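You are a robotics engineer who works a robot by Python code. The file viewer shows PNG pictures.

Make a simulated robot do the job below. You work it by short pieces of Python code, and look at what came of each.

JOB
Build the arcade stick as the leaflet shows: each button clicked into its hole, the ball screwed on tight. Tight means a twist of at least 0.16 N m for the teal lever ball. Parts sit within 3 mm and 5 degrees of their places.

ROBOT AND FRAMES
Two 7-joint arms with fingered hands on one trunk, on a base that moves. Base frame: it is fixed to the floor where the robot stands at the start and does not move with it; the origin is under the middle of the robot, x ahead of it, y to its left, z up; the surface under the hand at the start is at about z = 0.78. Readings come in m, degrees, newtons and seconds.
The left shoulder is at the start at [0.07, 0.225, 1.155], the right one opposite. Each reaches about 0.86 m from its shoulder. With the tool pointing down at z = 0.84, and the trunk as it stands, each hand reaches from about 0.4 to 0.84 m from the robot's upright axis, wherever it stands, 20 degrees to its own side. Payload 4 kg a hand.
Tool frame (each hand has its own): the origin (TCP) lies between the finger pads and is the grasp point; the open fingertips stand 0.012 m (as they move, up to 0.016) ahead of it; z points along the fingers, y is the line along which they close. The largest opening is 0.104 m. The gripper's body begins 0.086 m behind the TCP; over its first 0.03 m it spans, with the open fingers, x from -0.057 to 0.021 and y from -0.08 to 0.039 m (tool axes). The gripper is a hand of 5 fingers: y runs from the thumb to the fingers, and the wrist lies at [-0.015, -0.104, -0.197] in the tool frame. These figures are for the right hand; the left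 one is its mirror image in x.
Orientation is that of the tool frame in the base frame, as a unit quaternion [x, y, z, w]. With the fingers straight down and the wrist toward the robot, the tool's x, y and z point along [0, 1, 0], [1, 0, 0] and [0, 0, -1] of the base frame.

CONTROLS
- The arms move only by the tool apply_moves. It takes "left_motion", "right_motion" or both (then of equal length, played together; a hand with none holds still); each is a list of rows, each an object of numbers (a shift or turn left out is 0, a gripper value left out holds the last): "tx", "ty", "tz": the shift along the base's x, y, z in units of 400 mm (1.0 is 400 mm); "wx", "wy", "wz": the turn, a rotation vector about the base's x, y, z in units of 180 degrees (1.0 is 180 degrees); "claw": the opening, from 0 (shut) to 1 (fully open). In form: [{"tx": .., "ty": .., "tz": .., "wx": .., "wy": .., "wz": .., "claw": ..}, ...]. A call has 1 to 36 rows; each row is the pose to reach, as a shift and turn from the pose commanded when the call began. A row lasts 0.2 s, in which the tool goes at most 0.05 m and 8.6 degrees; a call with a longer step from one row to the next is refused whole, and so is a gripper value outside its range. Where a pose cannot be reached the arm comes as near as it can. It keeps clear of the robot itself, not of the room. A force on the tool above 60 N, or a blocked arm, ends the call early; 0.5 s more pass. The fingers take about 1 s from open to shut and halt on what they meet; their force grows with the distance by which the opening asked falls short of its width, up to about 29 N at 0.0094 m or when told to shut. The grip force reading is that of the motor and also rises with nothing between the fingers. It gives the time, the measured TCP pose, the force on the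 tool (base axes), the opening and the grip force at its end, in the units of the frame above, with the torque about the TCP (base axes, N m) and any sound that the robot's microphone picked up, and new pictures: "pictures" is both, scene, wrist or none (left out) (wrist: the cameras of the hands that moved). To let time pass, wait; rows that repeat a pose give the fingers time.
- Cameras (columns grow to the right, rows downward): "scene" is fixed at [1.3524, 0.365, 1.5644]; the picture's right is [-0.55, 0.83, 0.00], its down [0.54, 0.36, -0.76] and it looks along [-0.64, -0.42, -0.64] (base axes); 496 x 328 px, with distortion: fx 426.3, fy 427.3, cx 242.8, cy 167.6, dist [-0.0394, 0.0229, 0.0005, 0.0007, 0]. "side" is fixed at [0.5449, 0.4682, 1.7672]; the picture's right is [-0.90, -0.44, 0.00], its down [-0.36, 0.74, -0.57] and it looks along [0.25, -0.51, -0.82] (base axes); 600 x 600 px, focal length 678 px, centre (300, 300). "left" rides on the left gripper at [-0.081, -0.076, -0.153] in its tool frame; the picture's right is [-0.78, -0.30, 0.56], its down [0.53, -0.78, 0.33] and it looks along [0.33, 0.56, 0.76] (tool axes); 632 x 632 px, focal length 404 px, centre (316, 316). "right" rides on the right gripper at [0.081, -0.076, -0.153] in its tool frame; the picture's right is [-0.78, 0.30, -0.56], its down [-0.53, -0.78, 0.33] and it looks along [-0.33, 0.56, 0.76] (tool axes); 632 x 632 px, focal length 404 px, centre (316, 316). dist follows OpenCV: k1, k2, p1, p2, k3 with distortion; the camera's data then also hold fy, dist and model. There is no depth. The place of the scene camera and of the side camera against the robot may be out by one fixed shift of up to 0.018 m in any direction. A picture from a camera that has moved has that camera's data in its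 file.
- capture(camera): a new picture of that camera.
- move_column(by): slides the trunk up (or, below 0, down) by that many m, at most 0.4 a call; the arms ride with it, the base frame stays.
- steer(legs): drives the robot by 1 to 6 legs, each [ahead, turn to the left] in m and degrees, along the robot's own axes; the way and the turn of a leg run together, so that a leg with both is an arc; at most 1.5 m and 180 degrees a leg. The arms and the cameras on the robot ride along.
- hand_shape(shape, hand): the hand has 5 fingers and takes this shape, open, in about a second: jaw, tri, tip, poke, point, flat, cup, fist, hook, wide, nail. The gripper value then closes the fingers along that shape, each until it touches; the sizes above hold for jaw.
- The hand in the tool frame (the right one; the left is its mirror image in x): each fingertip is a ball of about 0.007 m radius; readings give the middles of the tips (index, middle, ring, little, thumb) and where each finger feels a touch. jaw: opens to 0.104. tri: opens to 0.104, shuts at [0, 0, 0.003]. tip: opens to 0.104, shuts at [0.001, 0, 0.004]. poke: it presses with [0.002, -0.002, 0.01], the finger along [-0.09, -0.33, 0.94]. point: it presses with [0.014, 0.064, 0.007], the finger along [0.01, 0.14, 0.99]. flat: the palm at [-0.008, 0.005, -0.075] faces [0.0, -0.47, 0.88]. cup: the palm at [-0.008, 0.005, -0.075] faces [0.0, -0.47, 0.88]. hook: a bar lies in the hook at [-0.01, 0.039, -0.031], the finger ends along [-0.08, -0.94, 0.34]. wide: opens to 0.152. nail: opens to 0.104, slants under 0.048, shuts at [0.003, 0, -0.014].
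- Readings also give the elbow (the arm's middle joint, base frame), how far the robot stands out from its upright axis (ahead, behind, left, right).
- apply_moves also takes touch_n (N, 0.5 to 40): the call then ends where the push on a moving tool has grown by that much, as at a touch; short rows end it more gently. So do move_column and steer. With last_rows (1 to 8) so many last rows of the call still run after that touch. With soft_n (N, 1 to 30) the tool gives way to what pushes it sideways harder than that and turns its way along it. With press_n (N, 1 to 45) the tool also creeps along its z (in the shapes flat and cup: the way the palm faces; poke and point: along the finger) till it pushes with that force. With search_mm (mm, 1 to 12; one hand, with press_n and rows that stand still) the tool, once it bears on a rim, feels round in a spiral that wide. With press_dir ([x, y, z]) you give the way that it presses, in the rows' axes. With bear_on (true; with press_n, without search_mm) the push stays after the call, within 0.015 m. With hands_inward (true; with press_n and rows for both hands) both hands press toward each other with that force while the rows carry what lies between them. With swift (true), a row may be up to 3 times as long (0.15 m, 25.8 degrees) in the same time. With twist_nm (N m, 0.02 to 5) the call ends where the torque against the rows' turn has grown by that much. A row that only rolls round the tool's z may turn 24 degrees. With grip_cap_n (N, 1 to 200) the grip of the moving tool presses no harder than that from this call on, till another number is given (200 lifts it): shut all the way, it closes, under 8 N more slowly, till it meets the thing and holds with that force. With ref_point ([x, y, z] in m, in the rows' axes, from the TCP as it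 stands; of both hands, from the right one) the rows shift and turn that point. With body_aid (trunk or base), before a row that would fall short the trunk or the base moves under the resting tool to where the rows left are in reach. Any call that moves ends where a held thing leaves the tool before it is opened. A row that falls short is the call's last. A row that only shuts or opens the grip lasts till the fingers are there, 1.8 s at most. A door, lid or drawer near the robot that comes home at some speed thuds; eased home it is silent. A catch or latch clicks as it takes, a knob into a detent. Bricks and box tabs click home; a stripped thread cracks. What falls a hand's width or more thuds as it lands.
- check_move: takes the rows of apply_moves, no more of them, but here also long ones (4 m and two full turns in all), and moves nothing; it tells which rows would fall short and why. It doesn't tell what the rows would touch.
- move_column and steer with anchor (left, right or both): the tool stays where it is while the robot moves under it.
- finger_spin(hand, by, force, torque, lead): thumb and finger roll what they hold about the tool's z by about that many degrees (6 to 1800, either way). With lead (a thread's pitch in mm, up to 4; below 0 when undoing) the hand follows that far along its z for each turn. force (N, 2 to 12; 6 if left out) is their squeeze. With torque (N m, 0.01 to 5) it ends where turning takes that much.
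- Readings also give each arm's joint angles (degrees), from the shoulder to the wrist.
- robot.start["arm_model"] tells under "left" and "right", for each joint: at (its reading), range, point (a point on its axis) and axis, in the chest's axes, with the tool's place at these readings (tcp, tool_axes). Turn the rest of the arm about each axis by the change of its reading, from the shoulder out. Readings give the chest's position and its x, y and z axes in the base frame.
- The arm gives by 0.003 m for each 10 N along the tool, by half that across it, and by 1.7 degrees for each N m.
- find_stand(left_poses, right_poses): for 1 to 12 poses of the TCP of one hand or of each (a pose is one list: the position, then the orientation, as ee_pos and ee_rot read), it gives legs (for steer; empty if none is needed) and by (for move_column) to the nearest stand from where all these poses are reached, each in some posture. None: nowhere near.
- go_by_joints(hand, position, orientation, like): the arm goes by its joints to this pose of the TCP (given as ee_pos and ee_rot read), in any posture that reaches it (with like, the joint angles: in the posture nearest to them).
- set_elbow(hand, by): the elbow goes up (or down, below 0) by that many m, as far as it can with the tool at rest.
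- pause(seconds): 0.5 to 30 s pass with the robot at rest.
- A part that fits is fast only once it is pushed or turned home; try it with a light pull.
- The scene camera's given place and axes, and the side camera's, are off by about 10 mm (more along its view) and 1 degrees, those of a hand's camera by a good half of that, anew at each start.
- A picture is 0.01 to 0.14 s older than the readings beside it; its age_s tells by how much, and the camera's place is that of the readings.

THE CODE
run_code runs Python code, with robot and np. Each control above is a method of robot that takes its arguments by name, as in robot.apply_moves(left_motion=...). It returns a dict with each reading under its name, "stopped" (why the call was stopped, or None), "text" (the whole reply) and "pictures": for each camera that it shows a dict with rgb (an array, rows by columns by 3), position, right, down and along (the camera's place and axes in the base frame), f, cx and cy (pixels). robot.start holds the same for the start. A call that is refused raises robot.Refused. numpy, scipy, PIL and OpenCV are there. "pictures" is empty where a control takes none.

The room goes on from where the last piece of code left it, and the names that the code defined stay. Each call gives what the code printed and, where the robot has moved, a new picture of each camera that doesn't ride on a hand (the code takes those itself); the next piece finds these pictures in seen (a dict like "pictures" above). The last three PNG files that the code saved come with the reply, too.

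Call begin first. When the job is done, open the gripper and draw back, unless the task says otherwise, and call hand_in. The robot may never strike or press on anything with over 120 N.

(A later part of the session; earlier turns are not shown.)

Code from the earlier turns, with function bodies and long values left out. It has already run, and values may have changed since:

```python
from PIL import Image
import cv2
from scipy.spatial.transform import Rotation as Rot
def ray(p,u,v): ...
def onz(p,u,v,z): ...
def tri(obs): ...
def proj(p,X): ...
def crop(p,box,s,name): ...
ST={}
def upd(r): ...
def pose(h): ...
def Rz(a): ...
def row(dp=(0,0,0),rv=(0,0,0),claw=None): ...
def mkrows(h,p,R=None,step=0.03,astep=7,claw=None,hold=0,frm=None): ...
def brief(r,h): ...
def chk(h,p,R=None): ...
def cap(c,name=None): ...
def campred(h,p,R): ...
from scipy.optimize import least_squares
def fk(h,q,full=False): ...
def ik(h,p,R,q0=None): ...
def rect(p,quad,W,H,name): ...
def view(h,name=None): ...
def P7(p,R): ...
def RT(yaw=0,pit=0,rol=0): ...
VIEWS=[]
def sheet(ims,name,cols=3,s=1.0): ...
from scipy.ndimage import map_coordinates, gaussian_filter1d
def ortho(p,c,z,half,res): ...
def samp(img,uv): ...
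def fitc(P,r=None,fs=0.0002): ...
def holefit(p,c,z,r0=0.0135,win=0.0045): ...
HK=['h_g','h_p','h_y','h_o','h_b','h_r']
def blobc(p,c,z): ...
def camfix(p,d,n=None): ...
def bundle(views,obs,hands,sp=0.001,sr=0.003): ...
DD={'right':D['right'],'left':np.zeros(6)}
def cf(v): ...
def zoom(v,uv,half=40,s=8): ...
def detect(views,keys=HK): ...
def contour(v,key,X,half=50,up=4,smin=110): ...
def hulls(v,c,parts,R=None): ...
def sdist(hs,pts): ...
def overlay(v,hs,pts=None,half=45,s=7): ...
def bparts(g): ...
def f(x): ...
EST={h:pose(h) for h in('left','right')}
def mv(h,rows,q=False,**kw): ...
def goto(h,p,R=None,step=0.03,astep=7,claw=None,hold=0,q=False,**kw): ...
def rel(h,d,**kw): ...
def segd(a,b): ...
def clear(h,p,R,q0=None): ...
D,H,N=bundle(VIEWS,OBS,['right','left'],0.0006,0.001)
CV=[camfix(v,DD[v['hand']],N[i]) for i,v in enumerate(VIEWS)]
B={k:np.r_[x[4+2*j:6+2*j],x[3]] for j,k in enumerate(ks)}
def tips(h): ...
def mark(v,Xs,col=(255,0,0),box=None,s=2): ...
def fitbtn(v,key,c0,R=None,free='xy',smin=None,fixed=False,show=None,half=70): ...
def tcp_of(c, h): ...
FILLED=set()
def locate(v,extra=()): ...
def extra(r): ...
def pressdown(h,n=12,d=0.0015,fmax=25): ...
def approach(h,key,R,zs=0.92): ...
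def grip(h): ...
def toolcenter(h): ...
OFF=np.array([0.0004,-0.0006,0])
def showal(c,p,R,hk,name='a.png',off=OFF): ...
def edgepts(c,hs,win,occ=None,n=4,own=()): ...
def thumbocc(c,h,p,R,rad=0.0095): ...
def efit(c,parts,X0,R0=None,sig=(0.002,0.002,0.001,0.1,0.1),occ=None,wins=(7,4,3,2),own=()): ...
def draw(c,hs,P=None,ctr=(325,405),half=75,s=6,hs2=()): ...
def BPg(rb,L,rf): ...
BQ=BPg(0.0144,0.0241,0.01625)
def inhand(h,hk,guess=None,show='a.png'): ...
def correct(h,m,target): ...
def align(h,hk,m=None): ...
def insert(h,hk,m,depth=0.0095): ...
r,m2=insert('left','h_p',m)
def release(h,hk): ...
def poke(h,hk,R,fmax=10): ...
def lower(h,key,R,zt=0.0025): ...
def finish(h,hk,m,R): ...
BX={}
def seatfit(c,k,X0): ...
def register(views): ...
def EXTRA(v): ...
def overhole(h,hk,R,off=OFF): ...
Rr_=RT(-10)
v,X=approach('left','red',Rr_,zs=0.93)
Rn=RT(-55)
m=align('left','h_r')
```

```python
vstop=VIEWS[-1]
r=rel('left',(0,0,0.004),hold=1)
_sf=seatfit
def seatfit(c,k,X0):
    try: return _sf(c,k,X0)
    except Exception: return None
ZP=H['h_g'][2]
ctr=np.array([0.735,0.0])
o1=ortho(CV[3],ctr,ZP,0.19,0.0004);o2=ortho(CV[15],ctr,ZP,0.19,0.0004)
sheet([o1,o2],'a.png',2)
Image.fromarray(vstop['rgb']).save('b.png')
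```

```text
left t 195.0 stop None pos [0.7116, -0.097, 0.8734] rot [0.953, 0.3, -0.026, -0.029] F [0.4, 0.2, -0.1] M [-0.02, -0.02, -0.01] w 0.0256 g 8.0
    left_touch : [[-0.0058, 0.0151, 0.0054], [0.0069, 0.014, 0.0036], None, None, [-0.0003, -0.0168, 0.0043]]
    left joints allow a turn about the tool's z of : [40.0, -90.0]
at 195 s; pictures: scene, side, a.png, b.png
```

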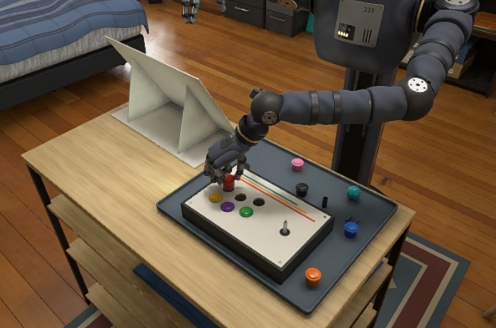

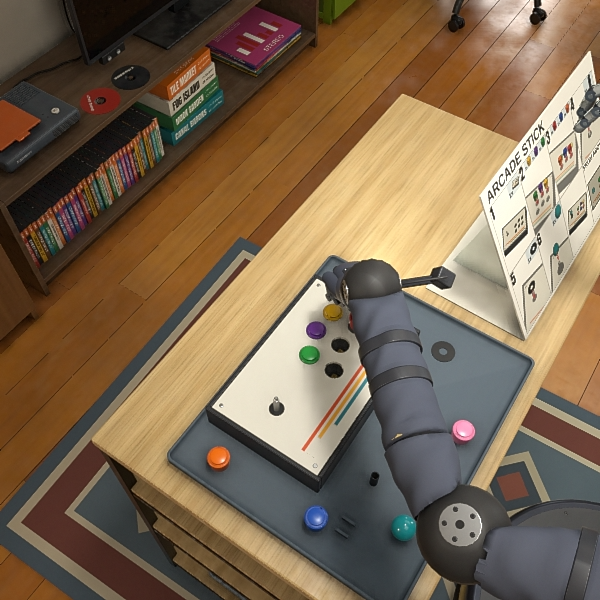

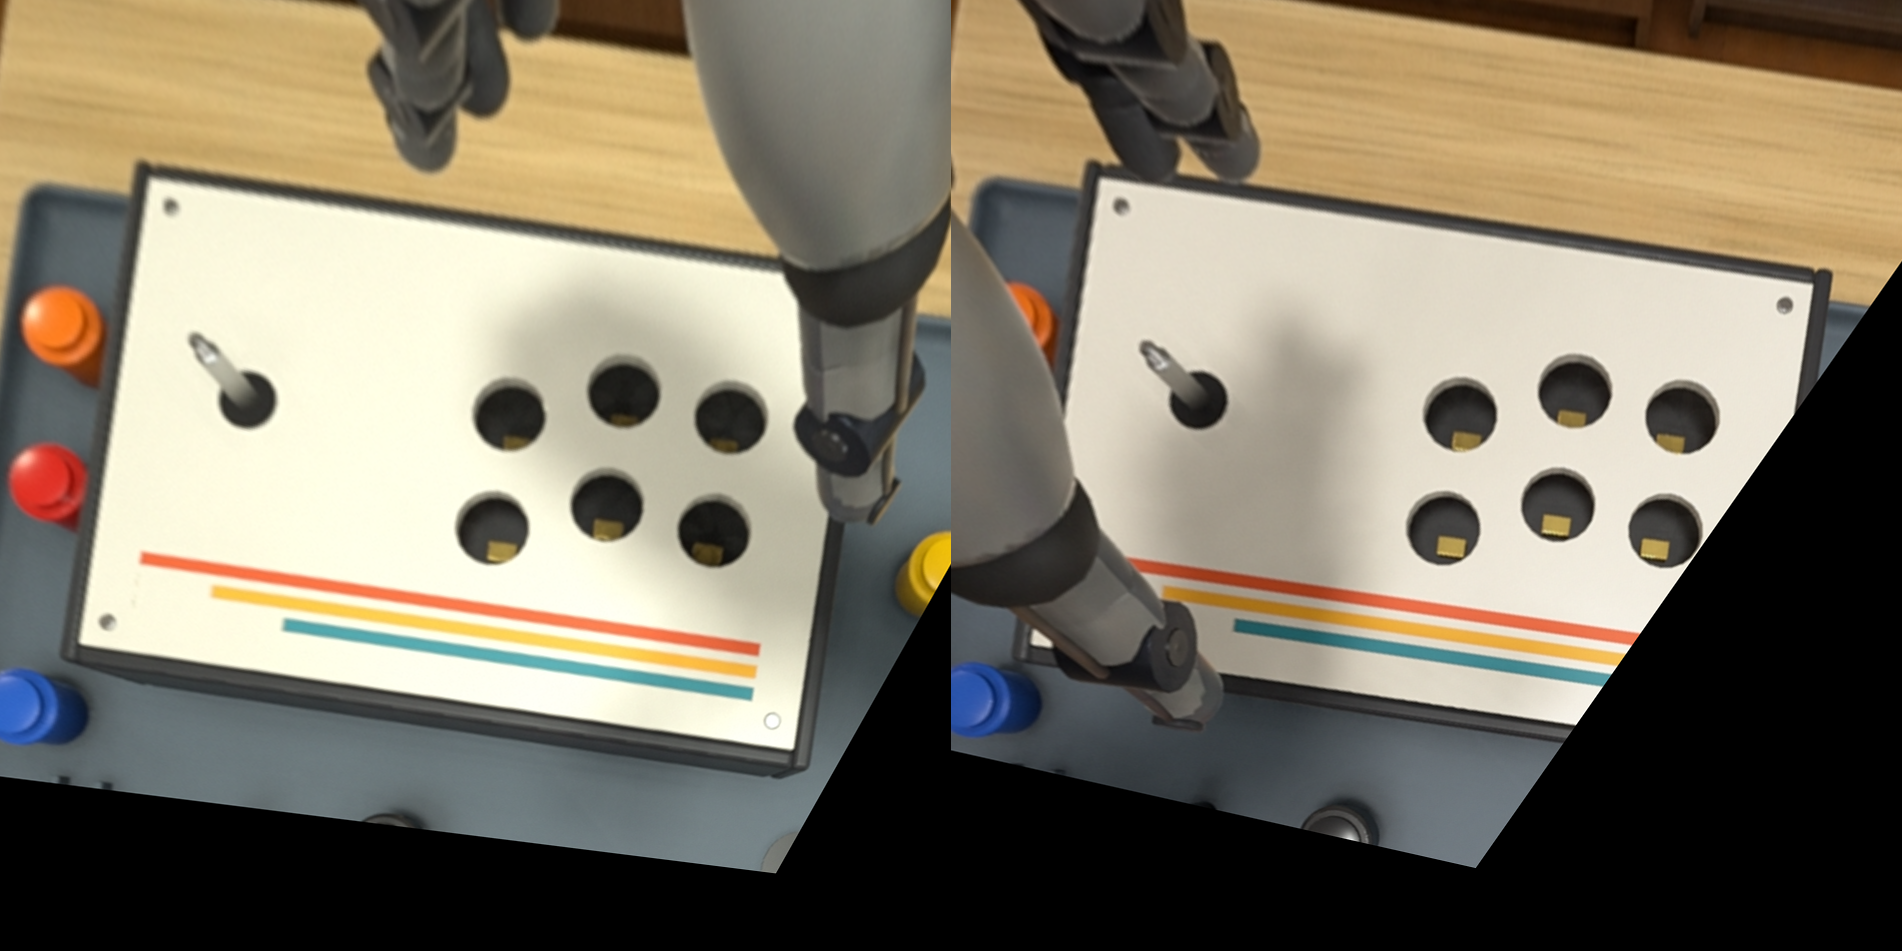

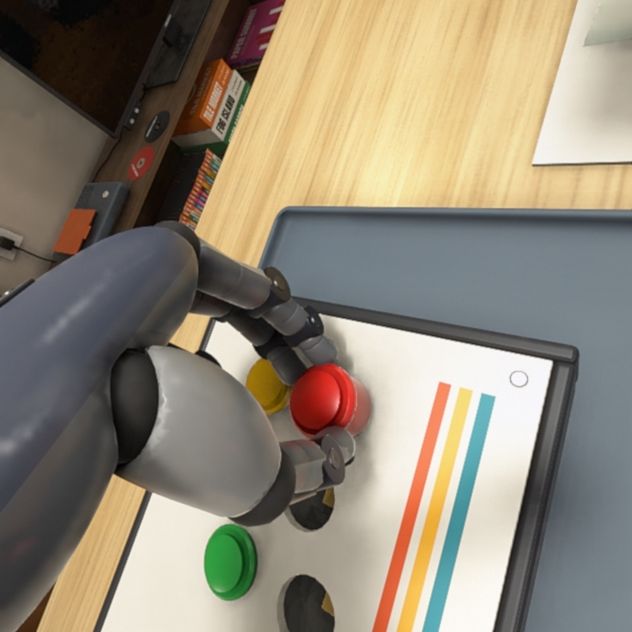

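```python
def o2w(u,v): return np.array([0.925-(v-0.5)*0.0004,0.19-(u-0.5)*0.0004])
ends=[(o2w(141,557),o2w(759,650)),(o2w(212,591),o2w(756,672)),(o2w(283,625),o2w(753,694))]
def stripes(x):
    a=x[0];U=np.array([np.cos(a),np.sin(a)]);V=np.array([-np.sin(a),np.cos(a)]);out=[]
    for i in range(3):
        u,v0,v1=x[2+3*i:5+3*i];w=x[1]/2
        out.append(np.array([np.r_[ctr+U*uu+V*vv,ZP] for uu,vv in((u-w,v0),(u+w,v0),(u+w,v1),(u-w,v1))]))
    return out
a=np.radians(-8.55);U=np.array([np.cos(a),np.sin(a)]);V=np.array([-np.sin(a),np.cos(a)])
xs=np.r_[a,0.005,np.concatenate([[(e[0]-ctr)@U,(e[0]-ctr)@V,(e[1]-ctr)@V] for e in ends])]
def polypts(c,quads,win):
    # edge points of flat coloured stripes: (stripe, side, pixel)
    lab=cv2.cvtColor(c['rgb'],cv2.COLOR_RGB2LAB).astype(float);ch=np.hypot(lab[...,1]-128,lab[...,2]-128);out=[];s=np.arange(-win,win+.01,0.25)
    for i,Q in enumerate(quads):
        for j in range(4):
            A,Bq=Q[j],Q[(j+1)%4];Lw=np.linalg.norm(Bq-A);ts=np.linspace(0.3,0.7,5) if Lw<0.01 else np.linspace(0.02,0.98,25)
            Pw=A+ts[:,None]*(Bq-A)
            if ((Pw-c['position'])@c['along']).min()<0.03: continue
            P=proj(c,Pw);d=P[-1]-P[0];nn=np.array([d[1],-d[0]])/np.linalg.norm(d)
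            for p,pw in zip(P,Pw):
                if p.min()<8 or p.max()>624: continue
                uv=p+s[:,None]*nn;pr=samp(ch,uv)
                if abs(pr[0]-pr[-1])<10: continue
                g=np.sqrt(sum(gaussian_filter1d(samp(lab[...,k],uv),3,order=1)**2 for k in range(3)));k=g.argmax()
                if 1<k<len(s)-2 and g[k]>1.5:
                    kk=k+0.5*(g[k-1]-g[k+1])/(g[k-1]-2*g[k]+g[k+1]);out.append((i,j,p+(-win+0.25*kk)*nn))
    return out
def polyres(c,quads,E):
    r=[]
    for i,j,uv in E:
        A,Bq=quads[i][j],quads[i][(j+1)%4]
        nrm=np.cross(A-c['position'],Bq-c['position']);nc=np.array([nrm@c['right'],nrm@c['down'],nrm@c['along']])
        r.append((nc[0]*(uv[0]-c['cx'])+nc[1]*(uv[1]-c['cy'])+nc[2]*c['f'])/np.hypot(nc[0],nc[1]))
    return np.array(r)
for w in(3,2):
    EE=[(CV[i],polypts(CV[i],stripes(xs),w)) for i in(1,2,3,4,5,6,10,15,16,17,18,19,20,22)]
    s=least_squares(lambda x:np.concatenate([polyres(c,stripes(x),E) for c,E in EE]),xs,x_scale=0.001,loss='cauchy',f_scale=0.3);xs=s.x
print(np.degrees(xs[0]),xs[1:].round(4),np.median(np.abs(s.fun)),len(s.fun))
SQ=stripes(xs)
def locate(v,extra=()):
    c=cf(v);obs=[]
    for k in HK:
        if k in FILLED: continue
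        z=H[k][2];f=holefit(c,H[k],z,0.0147,0.004)
        if f and f[2]>0.75 and abs(f[1]-0.0147)<0.0006: obs.append((H[k],proj(c,np.r_[f[0],z])))
    obs+=list(extra);x=np.zeros(6);nE=0
    for w in(4.5,2.5):
        E=polypts(c,SQ,w);nE=len(E)
        def g(n):
            cc=camfix(v,DD[v['hand']],n)
            return np.concatenate([(proj(cc,X)-uv)/0.2 for X,uv in obs]+[polyres(cc,SQ,E)/0.5,n/np.array([0.001]*3+[0.0015]*3)])
        s=least_squares(g,x,x_scale=0.001,loss='soft_l1',f_scale=1.5);x=s.x;c=camfix(v,DD[v['hand']],x)
    return c,(len(obs),nE,round(float(np.median(np.abs(s.fun[:-6]))),2) if len(s.fun)>6 else None)
m=inhand('left','h_r',m['guess'])
```

```text
-8.411121065262524 [ 0.0052 -0.0525  0.1273 -0.1226 -0.0615  0.0972 -0.1226 -0.0704  0.0673
 -0.1225] 0.12798622592386308 1743
holes (1, 81, 0.21) tcp [ 0.7116 -0.0977  0.8728] in tool [ 0.     -0.0012  0.0047] tilt [ 3.4 -1.8] fit 0.24 bottom-hole [-0.0037 -0.0001  0.0041]
at 195 s; pictures: a.png
```

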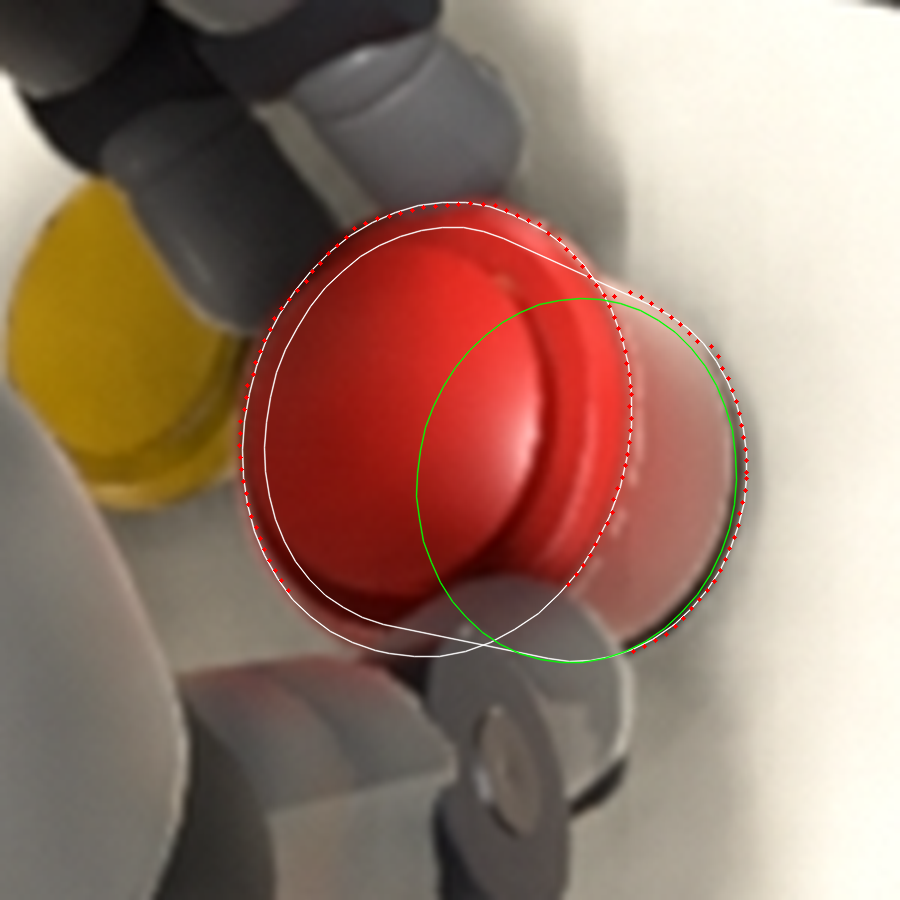

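```python
g0=m2['guess'] if False else None
r=rel('left',(0.002,0,0.005),hold=2,q=True)
m=inhand('left','h_r',(np.array([0.0009,-0.0007,0.006]),EST['left'][1].inv().apply([0,0,1])))
def align(h,hk,m=None,zh=0.0075,n=4):
    m=m or inhand(h,hk)
    for it in range(n):
        if it and np.linalg.norm((m['bot']-H[hk])[:2])<0.0005 and np.degrees(np.linalg.norm(m['ax'][:2]))<1.5: break
        if np.degrees(np.linalg.norm(m['ax'][:2]))<1.2: m['ax']=np.array([0,0,1.])
        correct(h,m,H[hk]+[0,0,zh]);m=inhand(h,hk,m['guess'])
    return m
m=align('left','h_r',m)
```

```text
holes (1, 80, 0.24) tcp [ 0.7137 -0.0987  0.8781] in tool [ 0.0009 -0.0002  0.0065] tilt [ 1.3 -1.5] fit 0.24 bottom-hole [ 0.0003 -0.0015  0.0075]
holes (1, 81, 0.22) tcp [ 0.7123 -0.0959  0.8782] in tool [ 0.0012 -0.0005  0.0064] tilt [-0.2  1.4] fit 0.24 bottom-hole [-0.0001  0.0003  0.0076]
at 197 s; pictures: scene, side, a.png
```

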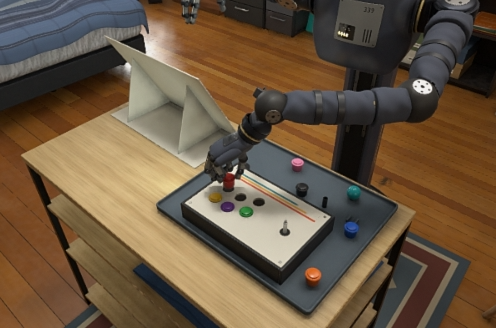

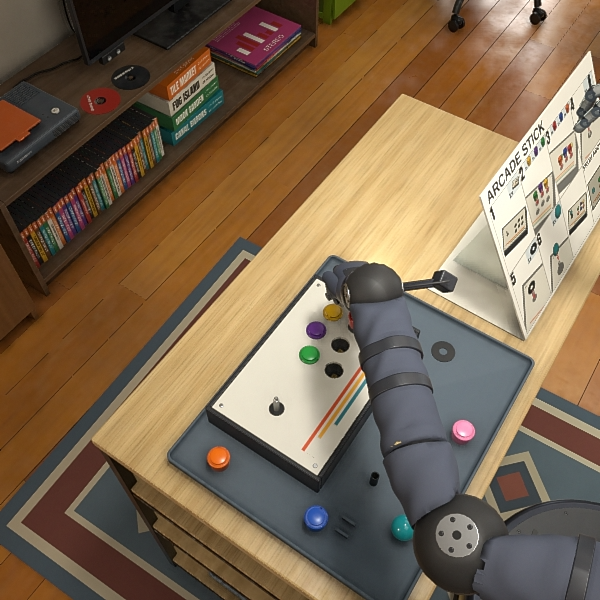

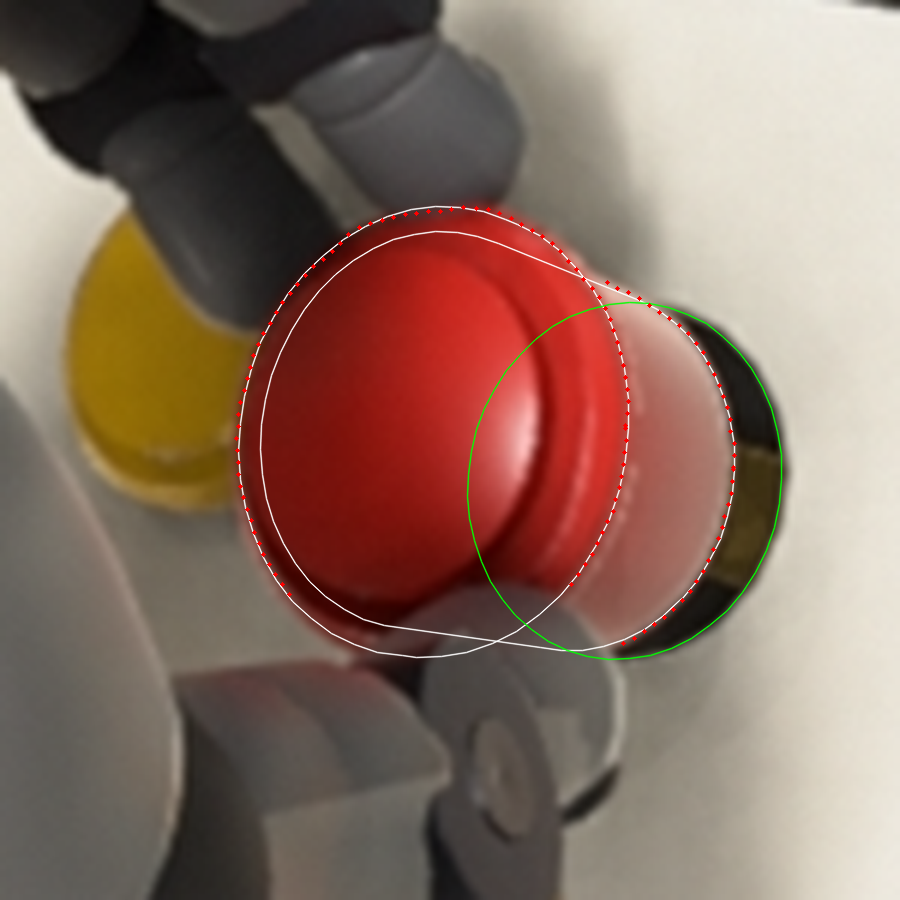

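```python
finish('left','h_r',m,RT(-30))
```

```text
left t 198.5 stop stopped in row 6 (left hand): the held thing left the tool; the commanded pose is now the measured one pos [0.7115, -0.095, 0.8766] rot [0.953, 0.301, -0.017, -0.013] F [1.0, -0.1, -0.5] M [-0.01, -0.02, 0.0] w 0.0105 g 0.0
    left joints allow a turn about the tool's z of : [40.0, -100.0]
    stopped in row 6 (left hand) : the held thing left the tool; the commanded pose is now the measured one
Traceback (most recent call last):
  File "code47", line 1, in <module>
    finish('left','h_r',m,RT(-30))
    ~~~~~~^^^^^^^^^^^^^^^^^^^^^^^^
  File "code40", line 7, in finish
    assert not r['stopped'] and F[2]<1.5
           ^^^^^^^^^^^^^^^^^^^^^^^^^^^^^
AssertionError
at 199 s; pictures: scene, side, a.png
```

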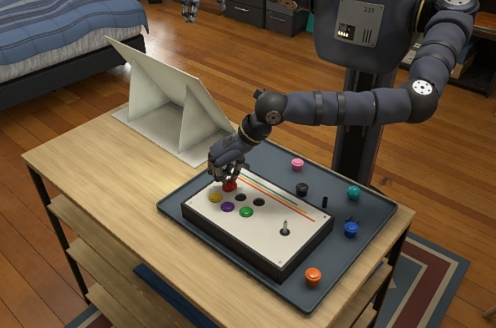

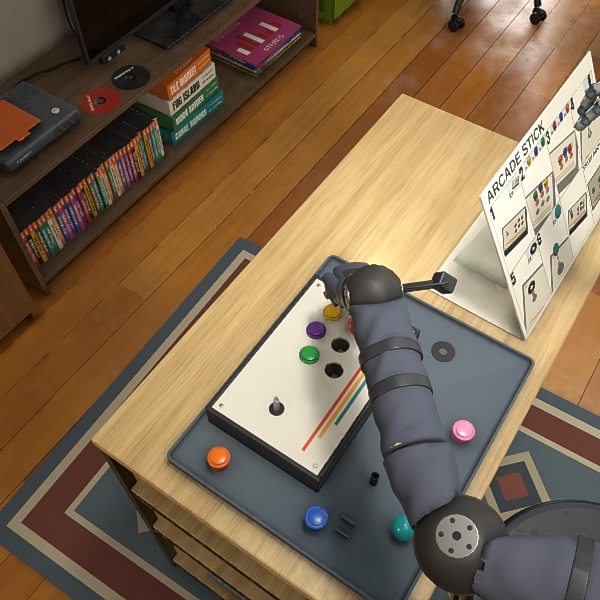

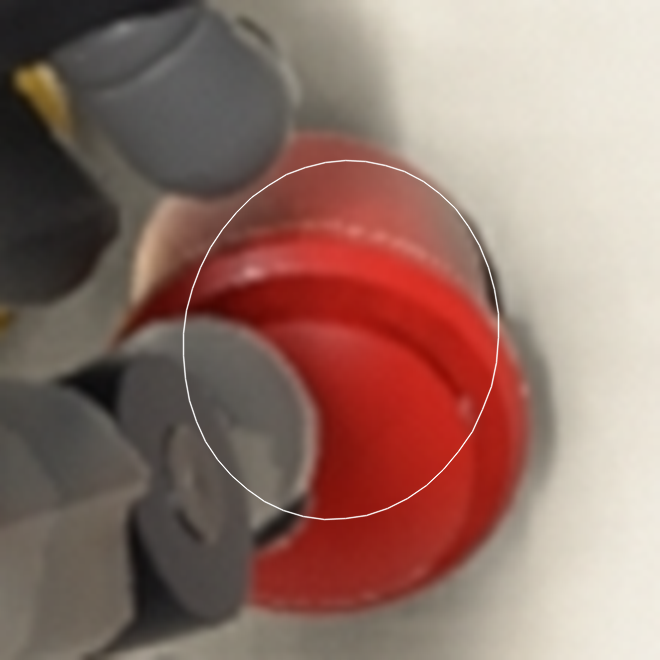

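```python
r=rel('left',(0,0,0.04),step=0.01,hold=1)
r=mv('left',[row(claw=0.8)]*2,q=True)
w1=view('left')
r=goto('left',H['h_r']+[-0.02,0.03,0.085],RT(0),hold=2,q=True)
w2=view('left')
r=goto('left',H['h_r']+[0.0,0.06,0.085],RT(-80),hold=2,q=True)
w3=view('left')
WS=[locate(w,EXTRA(w))[0] for w in(w1,w2,w3)]
sheet([draw(c,hulls(c,H['h_r'],[[(0.0147,0)]]),ctr=proj(c,H['h_r']+[0,0,0.008]),half=65,s=5) for c in WS],'a.png',3)
```

```text
left t 200.4 stop None pos [0.7115, -0.096, 0.9174] rot [0.953, 0.301, -0.017, -0.013] F [0.4, -0.2, 0.1] M [-0.03, -0.01, -0.01] w 0.0 g 7.8
    left joints allow a turn about the tool's z of : [40.0, -100.0]
at 207 s; pictures: scene, side, a.png
```

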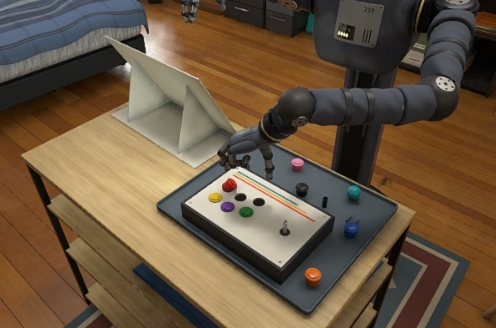

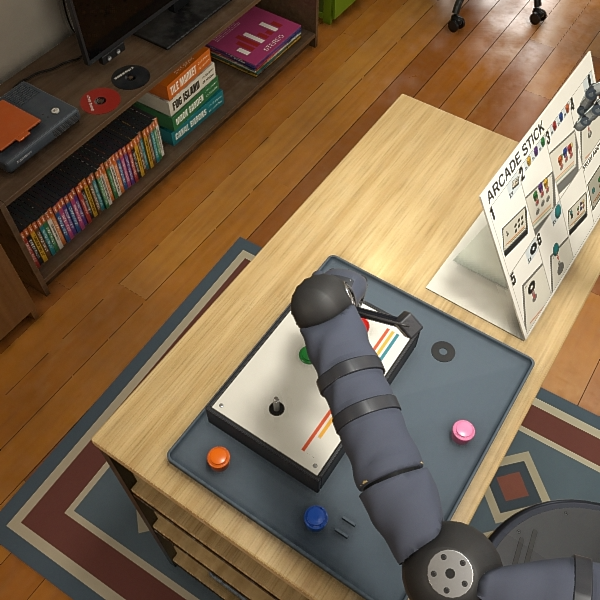

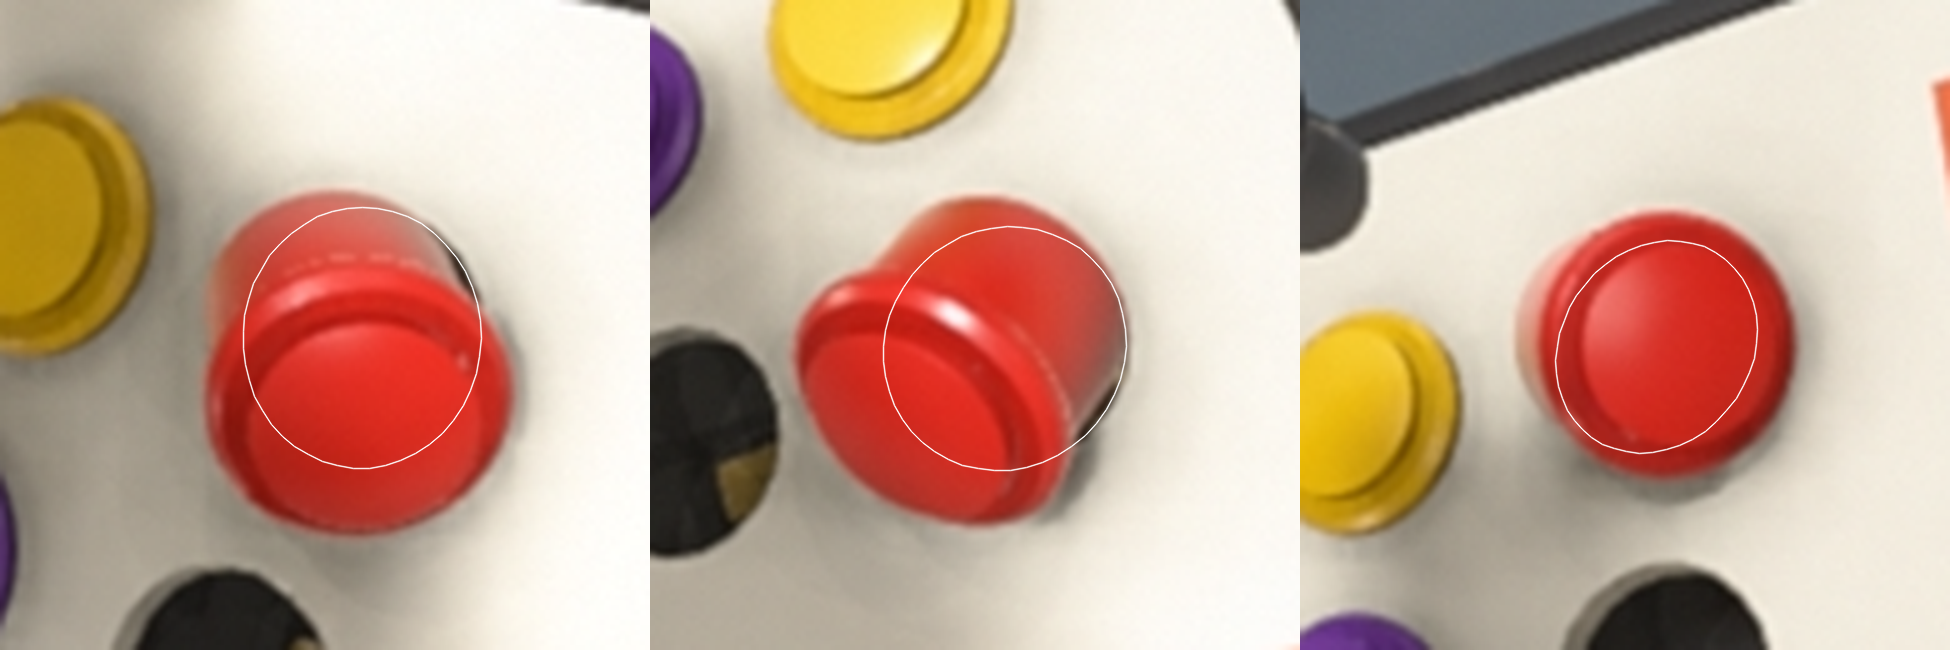

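```python
def axR(ax): return Rot.align_vectors([ax],[[0,0,1]])[0]
BF=BQ+[[(0.012,0),(0.012,0.004),(0.007,0.0055)]]
cs=[contour(c,'red',H['h_r']+[0,0,0.008],half=70,smin=70) for c in WS]
def ax_of(x): return np.array([np.sin(x[3])*np.cos(x[4]),np.sin(x[3])*np.sin(x[4]),np.cos(x[3])])
s=least_squares(lambda x:np.concatenate([sdist(hulls(c,x[:3],BF,axR(ax_of(x))),p) for c,p in zip(WS,cs)]),np.r_[H['h_r']+[-0.006,0.008,0.014],0.9,2.2],x_scale=[1e-3]*3+[.05]*2,loss='cauchy',f_scale=1)
xr=s.x;print((xr[:3]-H['h_r']).round(4),np.degrees(xr[3:]),np.median(np.abs(s.fun)))
sheet([draw(c,hulls(c,xr[:3],BF,axR(ax_of(xr))),p,ctr=proj(c,xr[:3]),half=65,s=5) for c,p in zip(WS,cs)],'a.png',3)
```

```text
[-0.0064  0.0067  0.0127] [ 39.07653067 146.82204644] 0.7017094192368916
at 207 s; pictures: a.png
```

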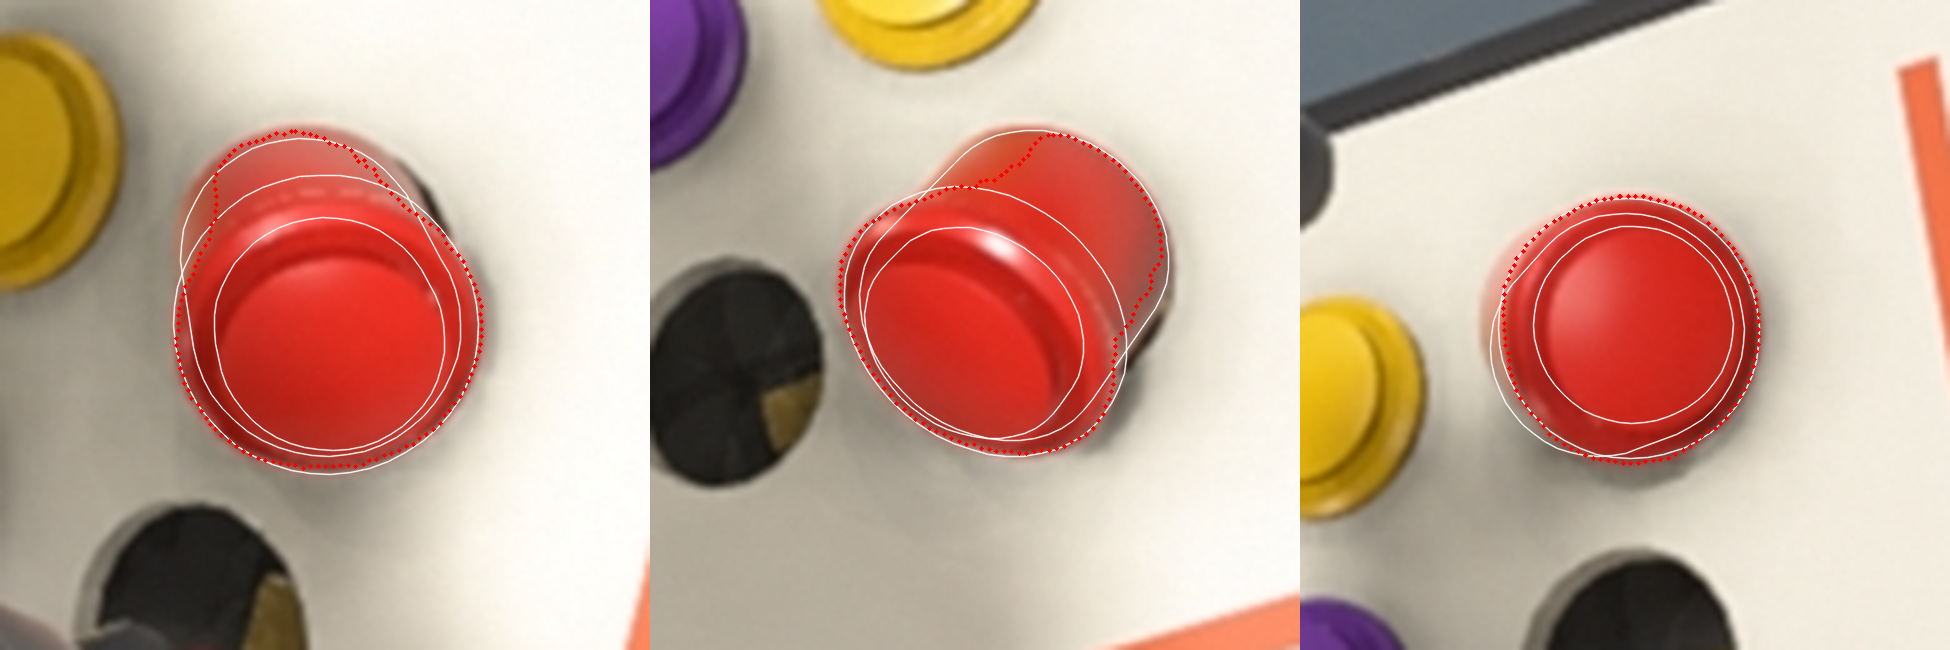

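```python
best=None
for x0 in([-0.008,0.008,0.014,0.9,2.35],[-0.008,0.009,0.014,1.0,2.3],[-0.007,0.008,0.013,0.8,2.4]):
    x=np.array(x0);x[:3]+=H['h_r']
    for w in(7,5,3,2):
        EE=[]
        for c in WS:
            E=edgepts(c,hulls(c,x[:3],BQ,axR(ax_of(x))),w,own=(1,));EE.append((c,np.array([e[0] for e in E]),np.array([e[1] for e in E])))
        def g(x):
            o=[]
            for c,I,P in EE:
                hs=hulls(c,x[:3],BQ,axR(ax_of(x)));o+=[sdist([hs[i]],P[I==i]) for i in range(2) if (I==i).any()]
            return np.concatenate(o)
        s=least_squares(g,x,x_scale=[1e-3]*3+[.05]*2,loss='cauchy',f_scale=0.7);x=s.x
    e=np.mean(np.minimum(np.abs(s.fun),1));print((x[:3]-H['h_r']).round(4),np.degrees(x[3:]),e)
    if best is None or e<best[0]: best=(e,x,EE)
xr=best[1]
sheet([draw(c,hulls(c,xr[:3],BF,axR(ax_of(xr))),P,ctr=proj(c,xr[:3]),half=65,s=5) for c,I,P in best[2]],'a.png',3)
```

```text
[-0.0073  0.008   0.0141] [ 47.39366088 135.66834694] 0.2934651242372959
[-0.0074  0.008   0.0141] [ 47.46056095 135.63756267] 0.290477592840852
[-0.0073  0.008   0.0141] [ 47.35046253 135.70256103] 0.29099384387519533
at 207 s; pictures: a.png
```

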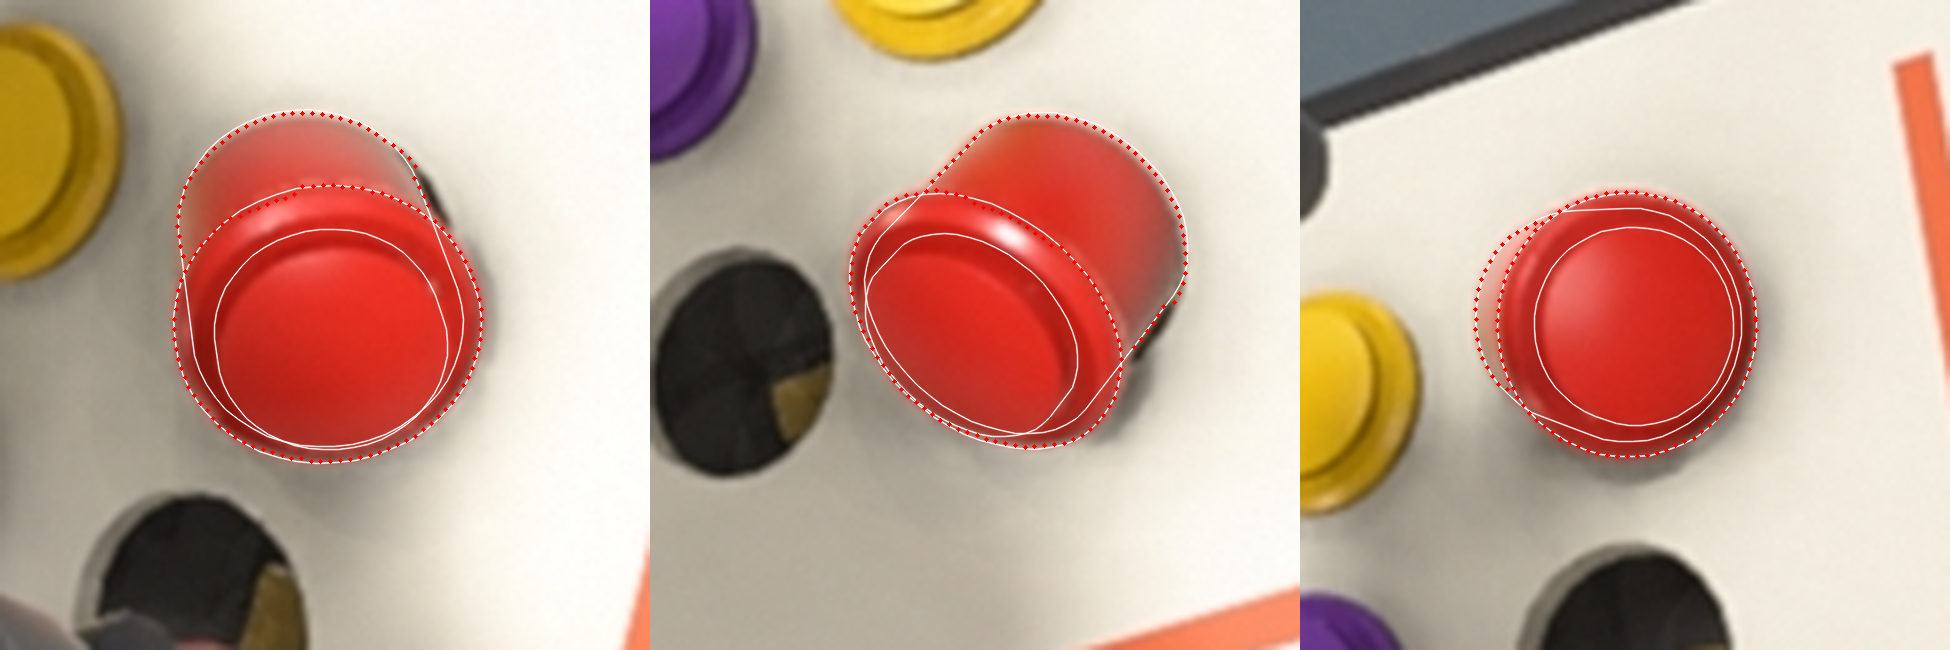

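```python
axr=ax_of(xr);az=np.degrees(xr[4]);lean=np.array([np.cos(xr[4]),np.sin(xr[4]),0]);kax=np.cross([0,0,1],lean)
gp=xr[:3]-0.0055*axr
print(gp,ST['left_joint angles'])
for yaw in(az-90,az-270):
    for t in(25,35,47):
        R=Rot.from_rotvec(kax*np.radians(t))*RT(yaw);p=gp-R.apply([0,0,0.004])
        print(round(yaw),t,clear('left',p,R),'cam',campred('left',p,R)['position'].round(3))
        print('   ',robot.check_move(left_motion=mkrows('left',p+[0,0,0.03],R,0.04,8,frm=EST['left']))['text'].split('\n')[0])
```

```text
[ 0.70850664 -0.09039166  0.85048045] [77.7, 11.7, -72.2, 60.3, 93.7, -66.8, -38.2]
46 25 {'err': np.float64(0.0), 'q': [55.0, -5.0, -66.0, 75.0, 5.0, -95.0, 115.0], 'elbow': [0.434, 0.18, 0.972], 'upper': np.float64(0.437), 'fore': np.float64(0.158), 'hand': np.float64(0.157)} cam [ 0.66  -0.15   1.027]
    every row is in reach
46 35 {'err': np.float64(0.0), 'q': [46.0, -3.0, -60.0, 82.0, -7.0, -89.0, 115.0], 'elbow': [0.403, 0.19, 0.93], 'upper': np.float64(0.445), 'fore': np.float64(0.177), 'hand': np.float64(0.172)} cam [ 0.638 -0.128  1.025]
    every row is in reach
46 47 {'err': np.float64(0.0), 'q': [34.0, -3.0, -52.0, 87.0, -21.0, -77.0, 116.0], 'elbow': [0.354, 0.189, 0.886], 'upper': np.float64(0.446), 'fore': np.float64(0.196), 'hand': np.float64(0.186)} cam [ 0.613 -0.103  1.016]
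    every row is in reach
-134 25 {'err': np.float64(0.0), 'q': [70.0, 0.0, -66.0, 42.0, 101.0, -75.0, -111.0], 'elbow': [0.474, 0.209, 1.048], 'upper': np.float64(0.472), 'fore': np.float64(0.318), 'hand': np.float64(0.246)} cam [0.662 0.062 0.958]
    every row is in reach
-134 35 {'err': np.float64(0.0), 'q': [65.0, 7.0, -64.0, 55.0, 100.0, -67.0, -114.0], 'elbow': [0.463, 0.248, 1.022], 'upper': np.float64(0.507), 'fore': np.float64(0.332), 'hand': np.float64(0.246)} cam [0.65  0.073 0.932]
    every row is in reach
-134 47 {'err': np.float64(0.0), 'q': [59.0, 12.0, -61.0, 64.0, 100.0, -58.0, -121.0], 'elbow': [0.444, 0.277, 0.99], 'upper': np.float64(0.533), 'fore': np.float64(0.349), 'hand': np.float64(0.247)} cam [0.64  0.083 0.898]
    every row is in reach
at 207 s; pictures: scene, side
```

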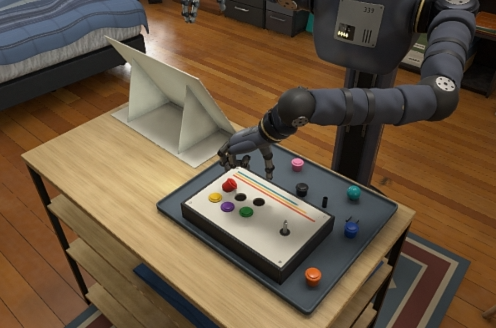

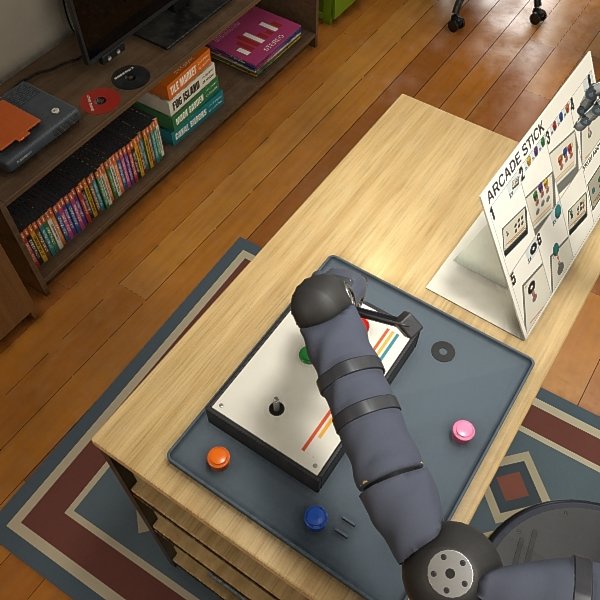

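```python
r=rel('left',(0,0,0.03),q=True)
r=upd(robot.hand_shape(shape='tip',hand='left'))
Rg=Rot.from_rotvec(kax*np.radians(40))*RT(az-270);pg=gp-Rg.apply([-0.0005,0,0.004])
r=goto('left',pg+[0,0,0.09],Rg,claw=0.46,astep=5,q=True)
r=goto('left',pg+[0,0,0.03],Rg,step=0.012,hold=2);print(r['left_fingertips'],r['left_joint angles'],r['left_elbow'])
v=view('left');c,n=locate(v,EXTRA(v));p,R=tcp_of(c,'left');print(n,(p-pg).round(4),np.degrees((R*Rg.inv()).as_rotvec()).round(1))
Image.fromarray(draw(c,hulls(c,xr[:3],BF,axR(axr)),ctr=(330,390),half=160,s=3)).save('a.png')
```

```text
left t 213.5 stop None pos [0.707, -0.0892, 0.8834] rot [0.869, -0.357, 0.317, 0.129] F [-0.9, -1.1, -0.4] M [-0.02, 0.0, -0.03] w 0.047 g 0.0
    left_mean force : [0.1, -0.36, -0.16]
    right_mean force : [0.24, 0.48, 0.18]
    left joints allow a turn about the tool's z of : [110.0, -60.0]
[[0.0007, 0.0311, 0.0038], [0.0085, -0.0044, -0.048], [0.0257, -0.0073, -0.0549], [0.0357, -0.0078, -0.0617], [-0.0002, -0.0319, 0.0029]] [65.2, 10.0, -63.4, 61.0, 100.8, -64.0, -113.4] [0.4597, 0.2629, 1.0191]
(1, 46, 0.46) [-0.0011  0.0001  0.0298] [ 0.1 -0.2 -0.2]
at 214 s; pictures: scene, side, a.png
```

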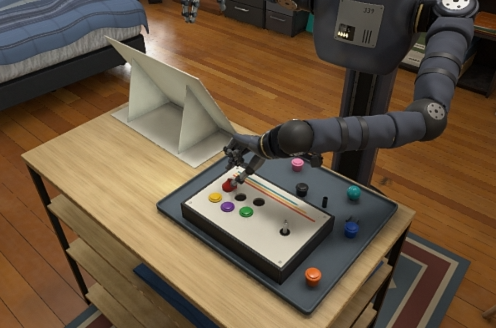

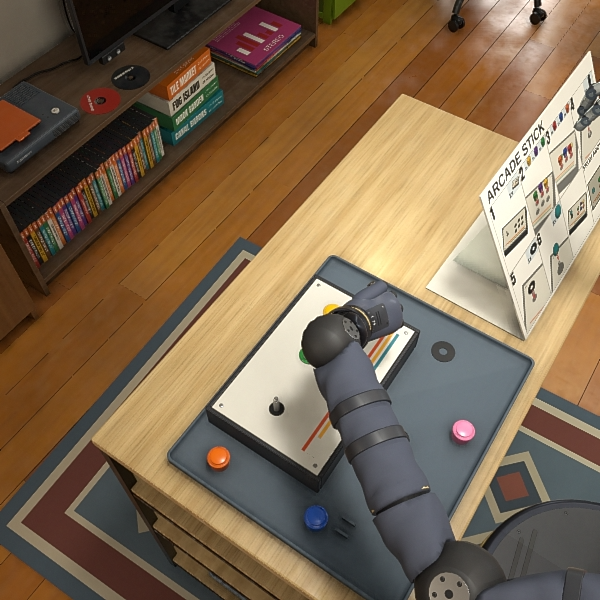

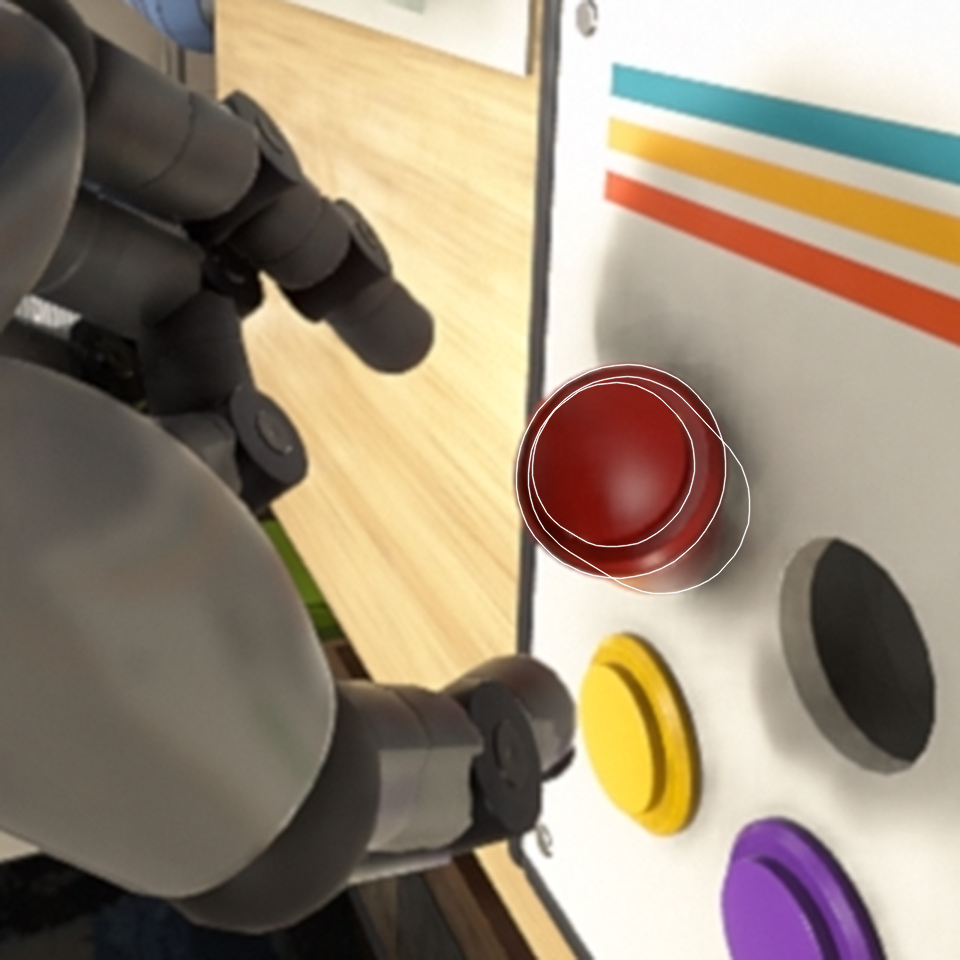

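```python
d=pg+[0,0,0.0005]-p
r=rel('left',d,step=0.003,hold=2,touch_n=2.5)
v=view('left');c,n=locate(v,EXTRA(v));p,R=tcp_of(c,'left');print(n,(p-pg).round(4),np.degrees((R*Rg.inv()).as_rotvec()).round(1))
T=p+R.apply(np.array(ST['left_fingertips'])[[0,4]]);print('tips in button frame (low side, across, axis)',np.array([[ (t-xr[:3])@np.cross(kax,axr),(t-xr[:3])@kax,(t-xr[:3])@axr] for t in T]).round(4),T[:,2]-ZP)
Image.fromarray(draw(c,hulls(c,xr[:3],BF,axR(axr)),ctr=(330,390),half=120,s=4)).save('a.png')
```

```text
left t 216.1 stop None pos [0.7084, -0.0891, 0.8535] rot [0.869, -0.357, 0.317, 0.129] F [0.2, -0.5, 0.4] M [0.02, 0.02, -0.01] w 0.047 g 0.0
    left_mean force : [0.21, 0.51, -0.14]
    right_mean force : [0.28, 0.15, 0.55]
    left joints allow a turn about the tool's z of : [110.0, -60.0]
(1, 15, 0.18) [ 0.0015 -0.0006 -0.0002] [ 0.1 -0.1 -0.2]
tips in button frame (low side, across, axis) [[-0.0019  0.0305 -0.0067]
 [-0.0014 -0.0325 -0.0057]] [0.01100012 0.0112754 ]
at 216 s; pictures: scene, side, a.png
```

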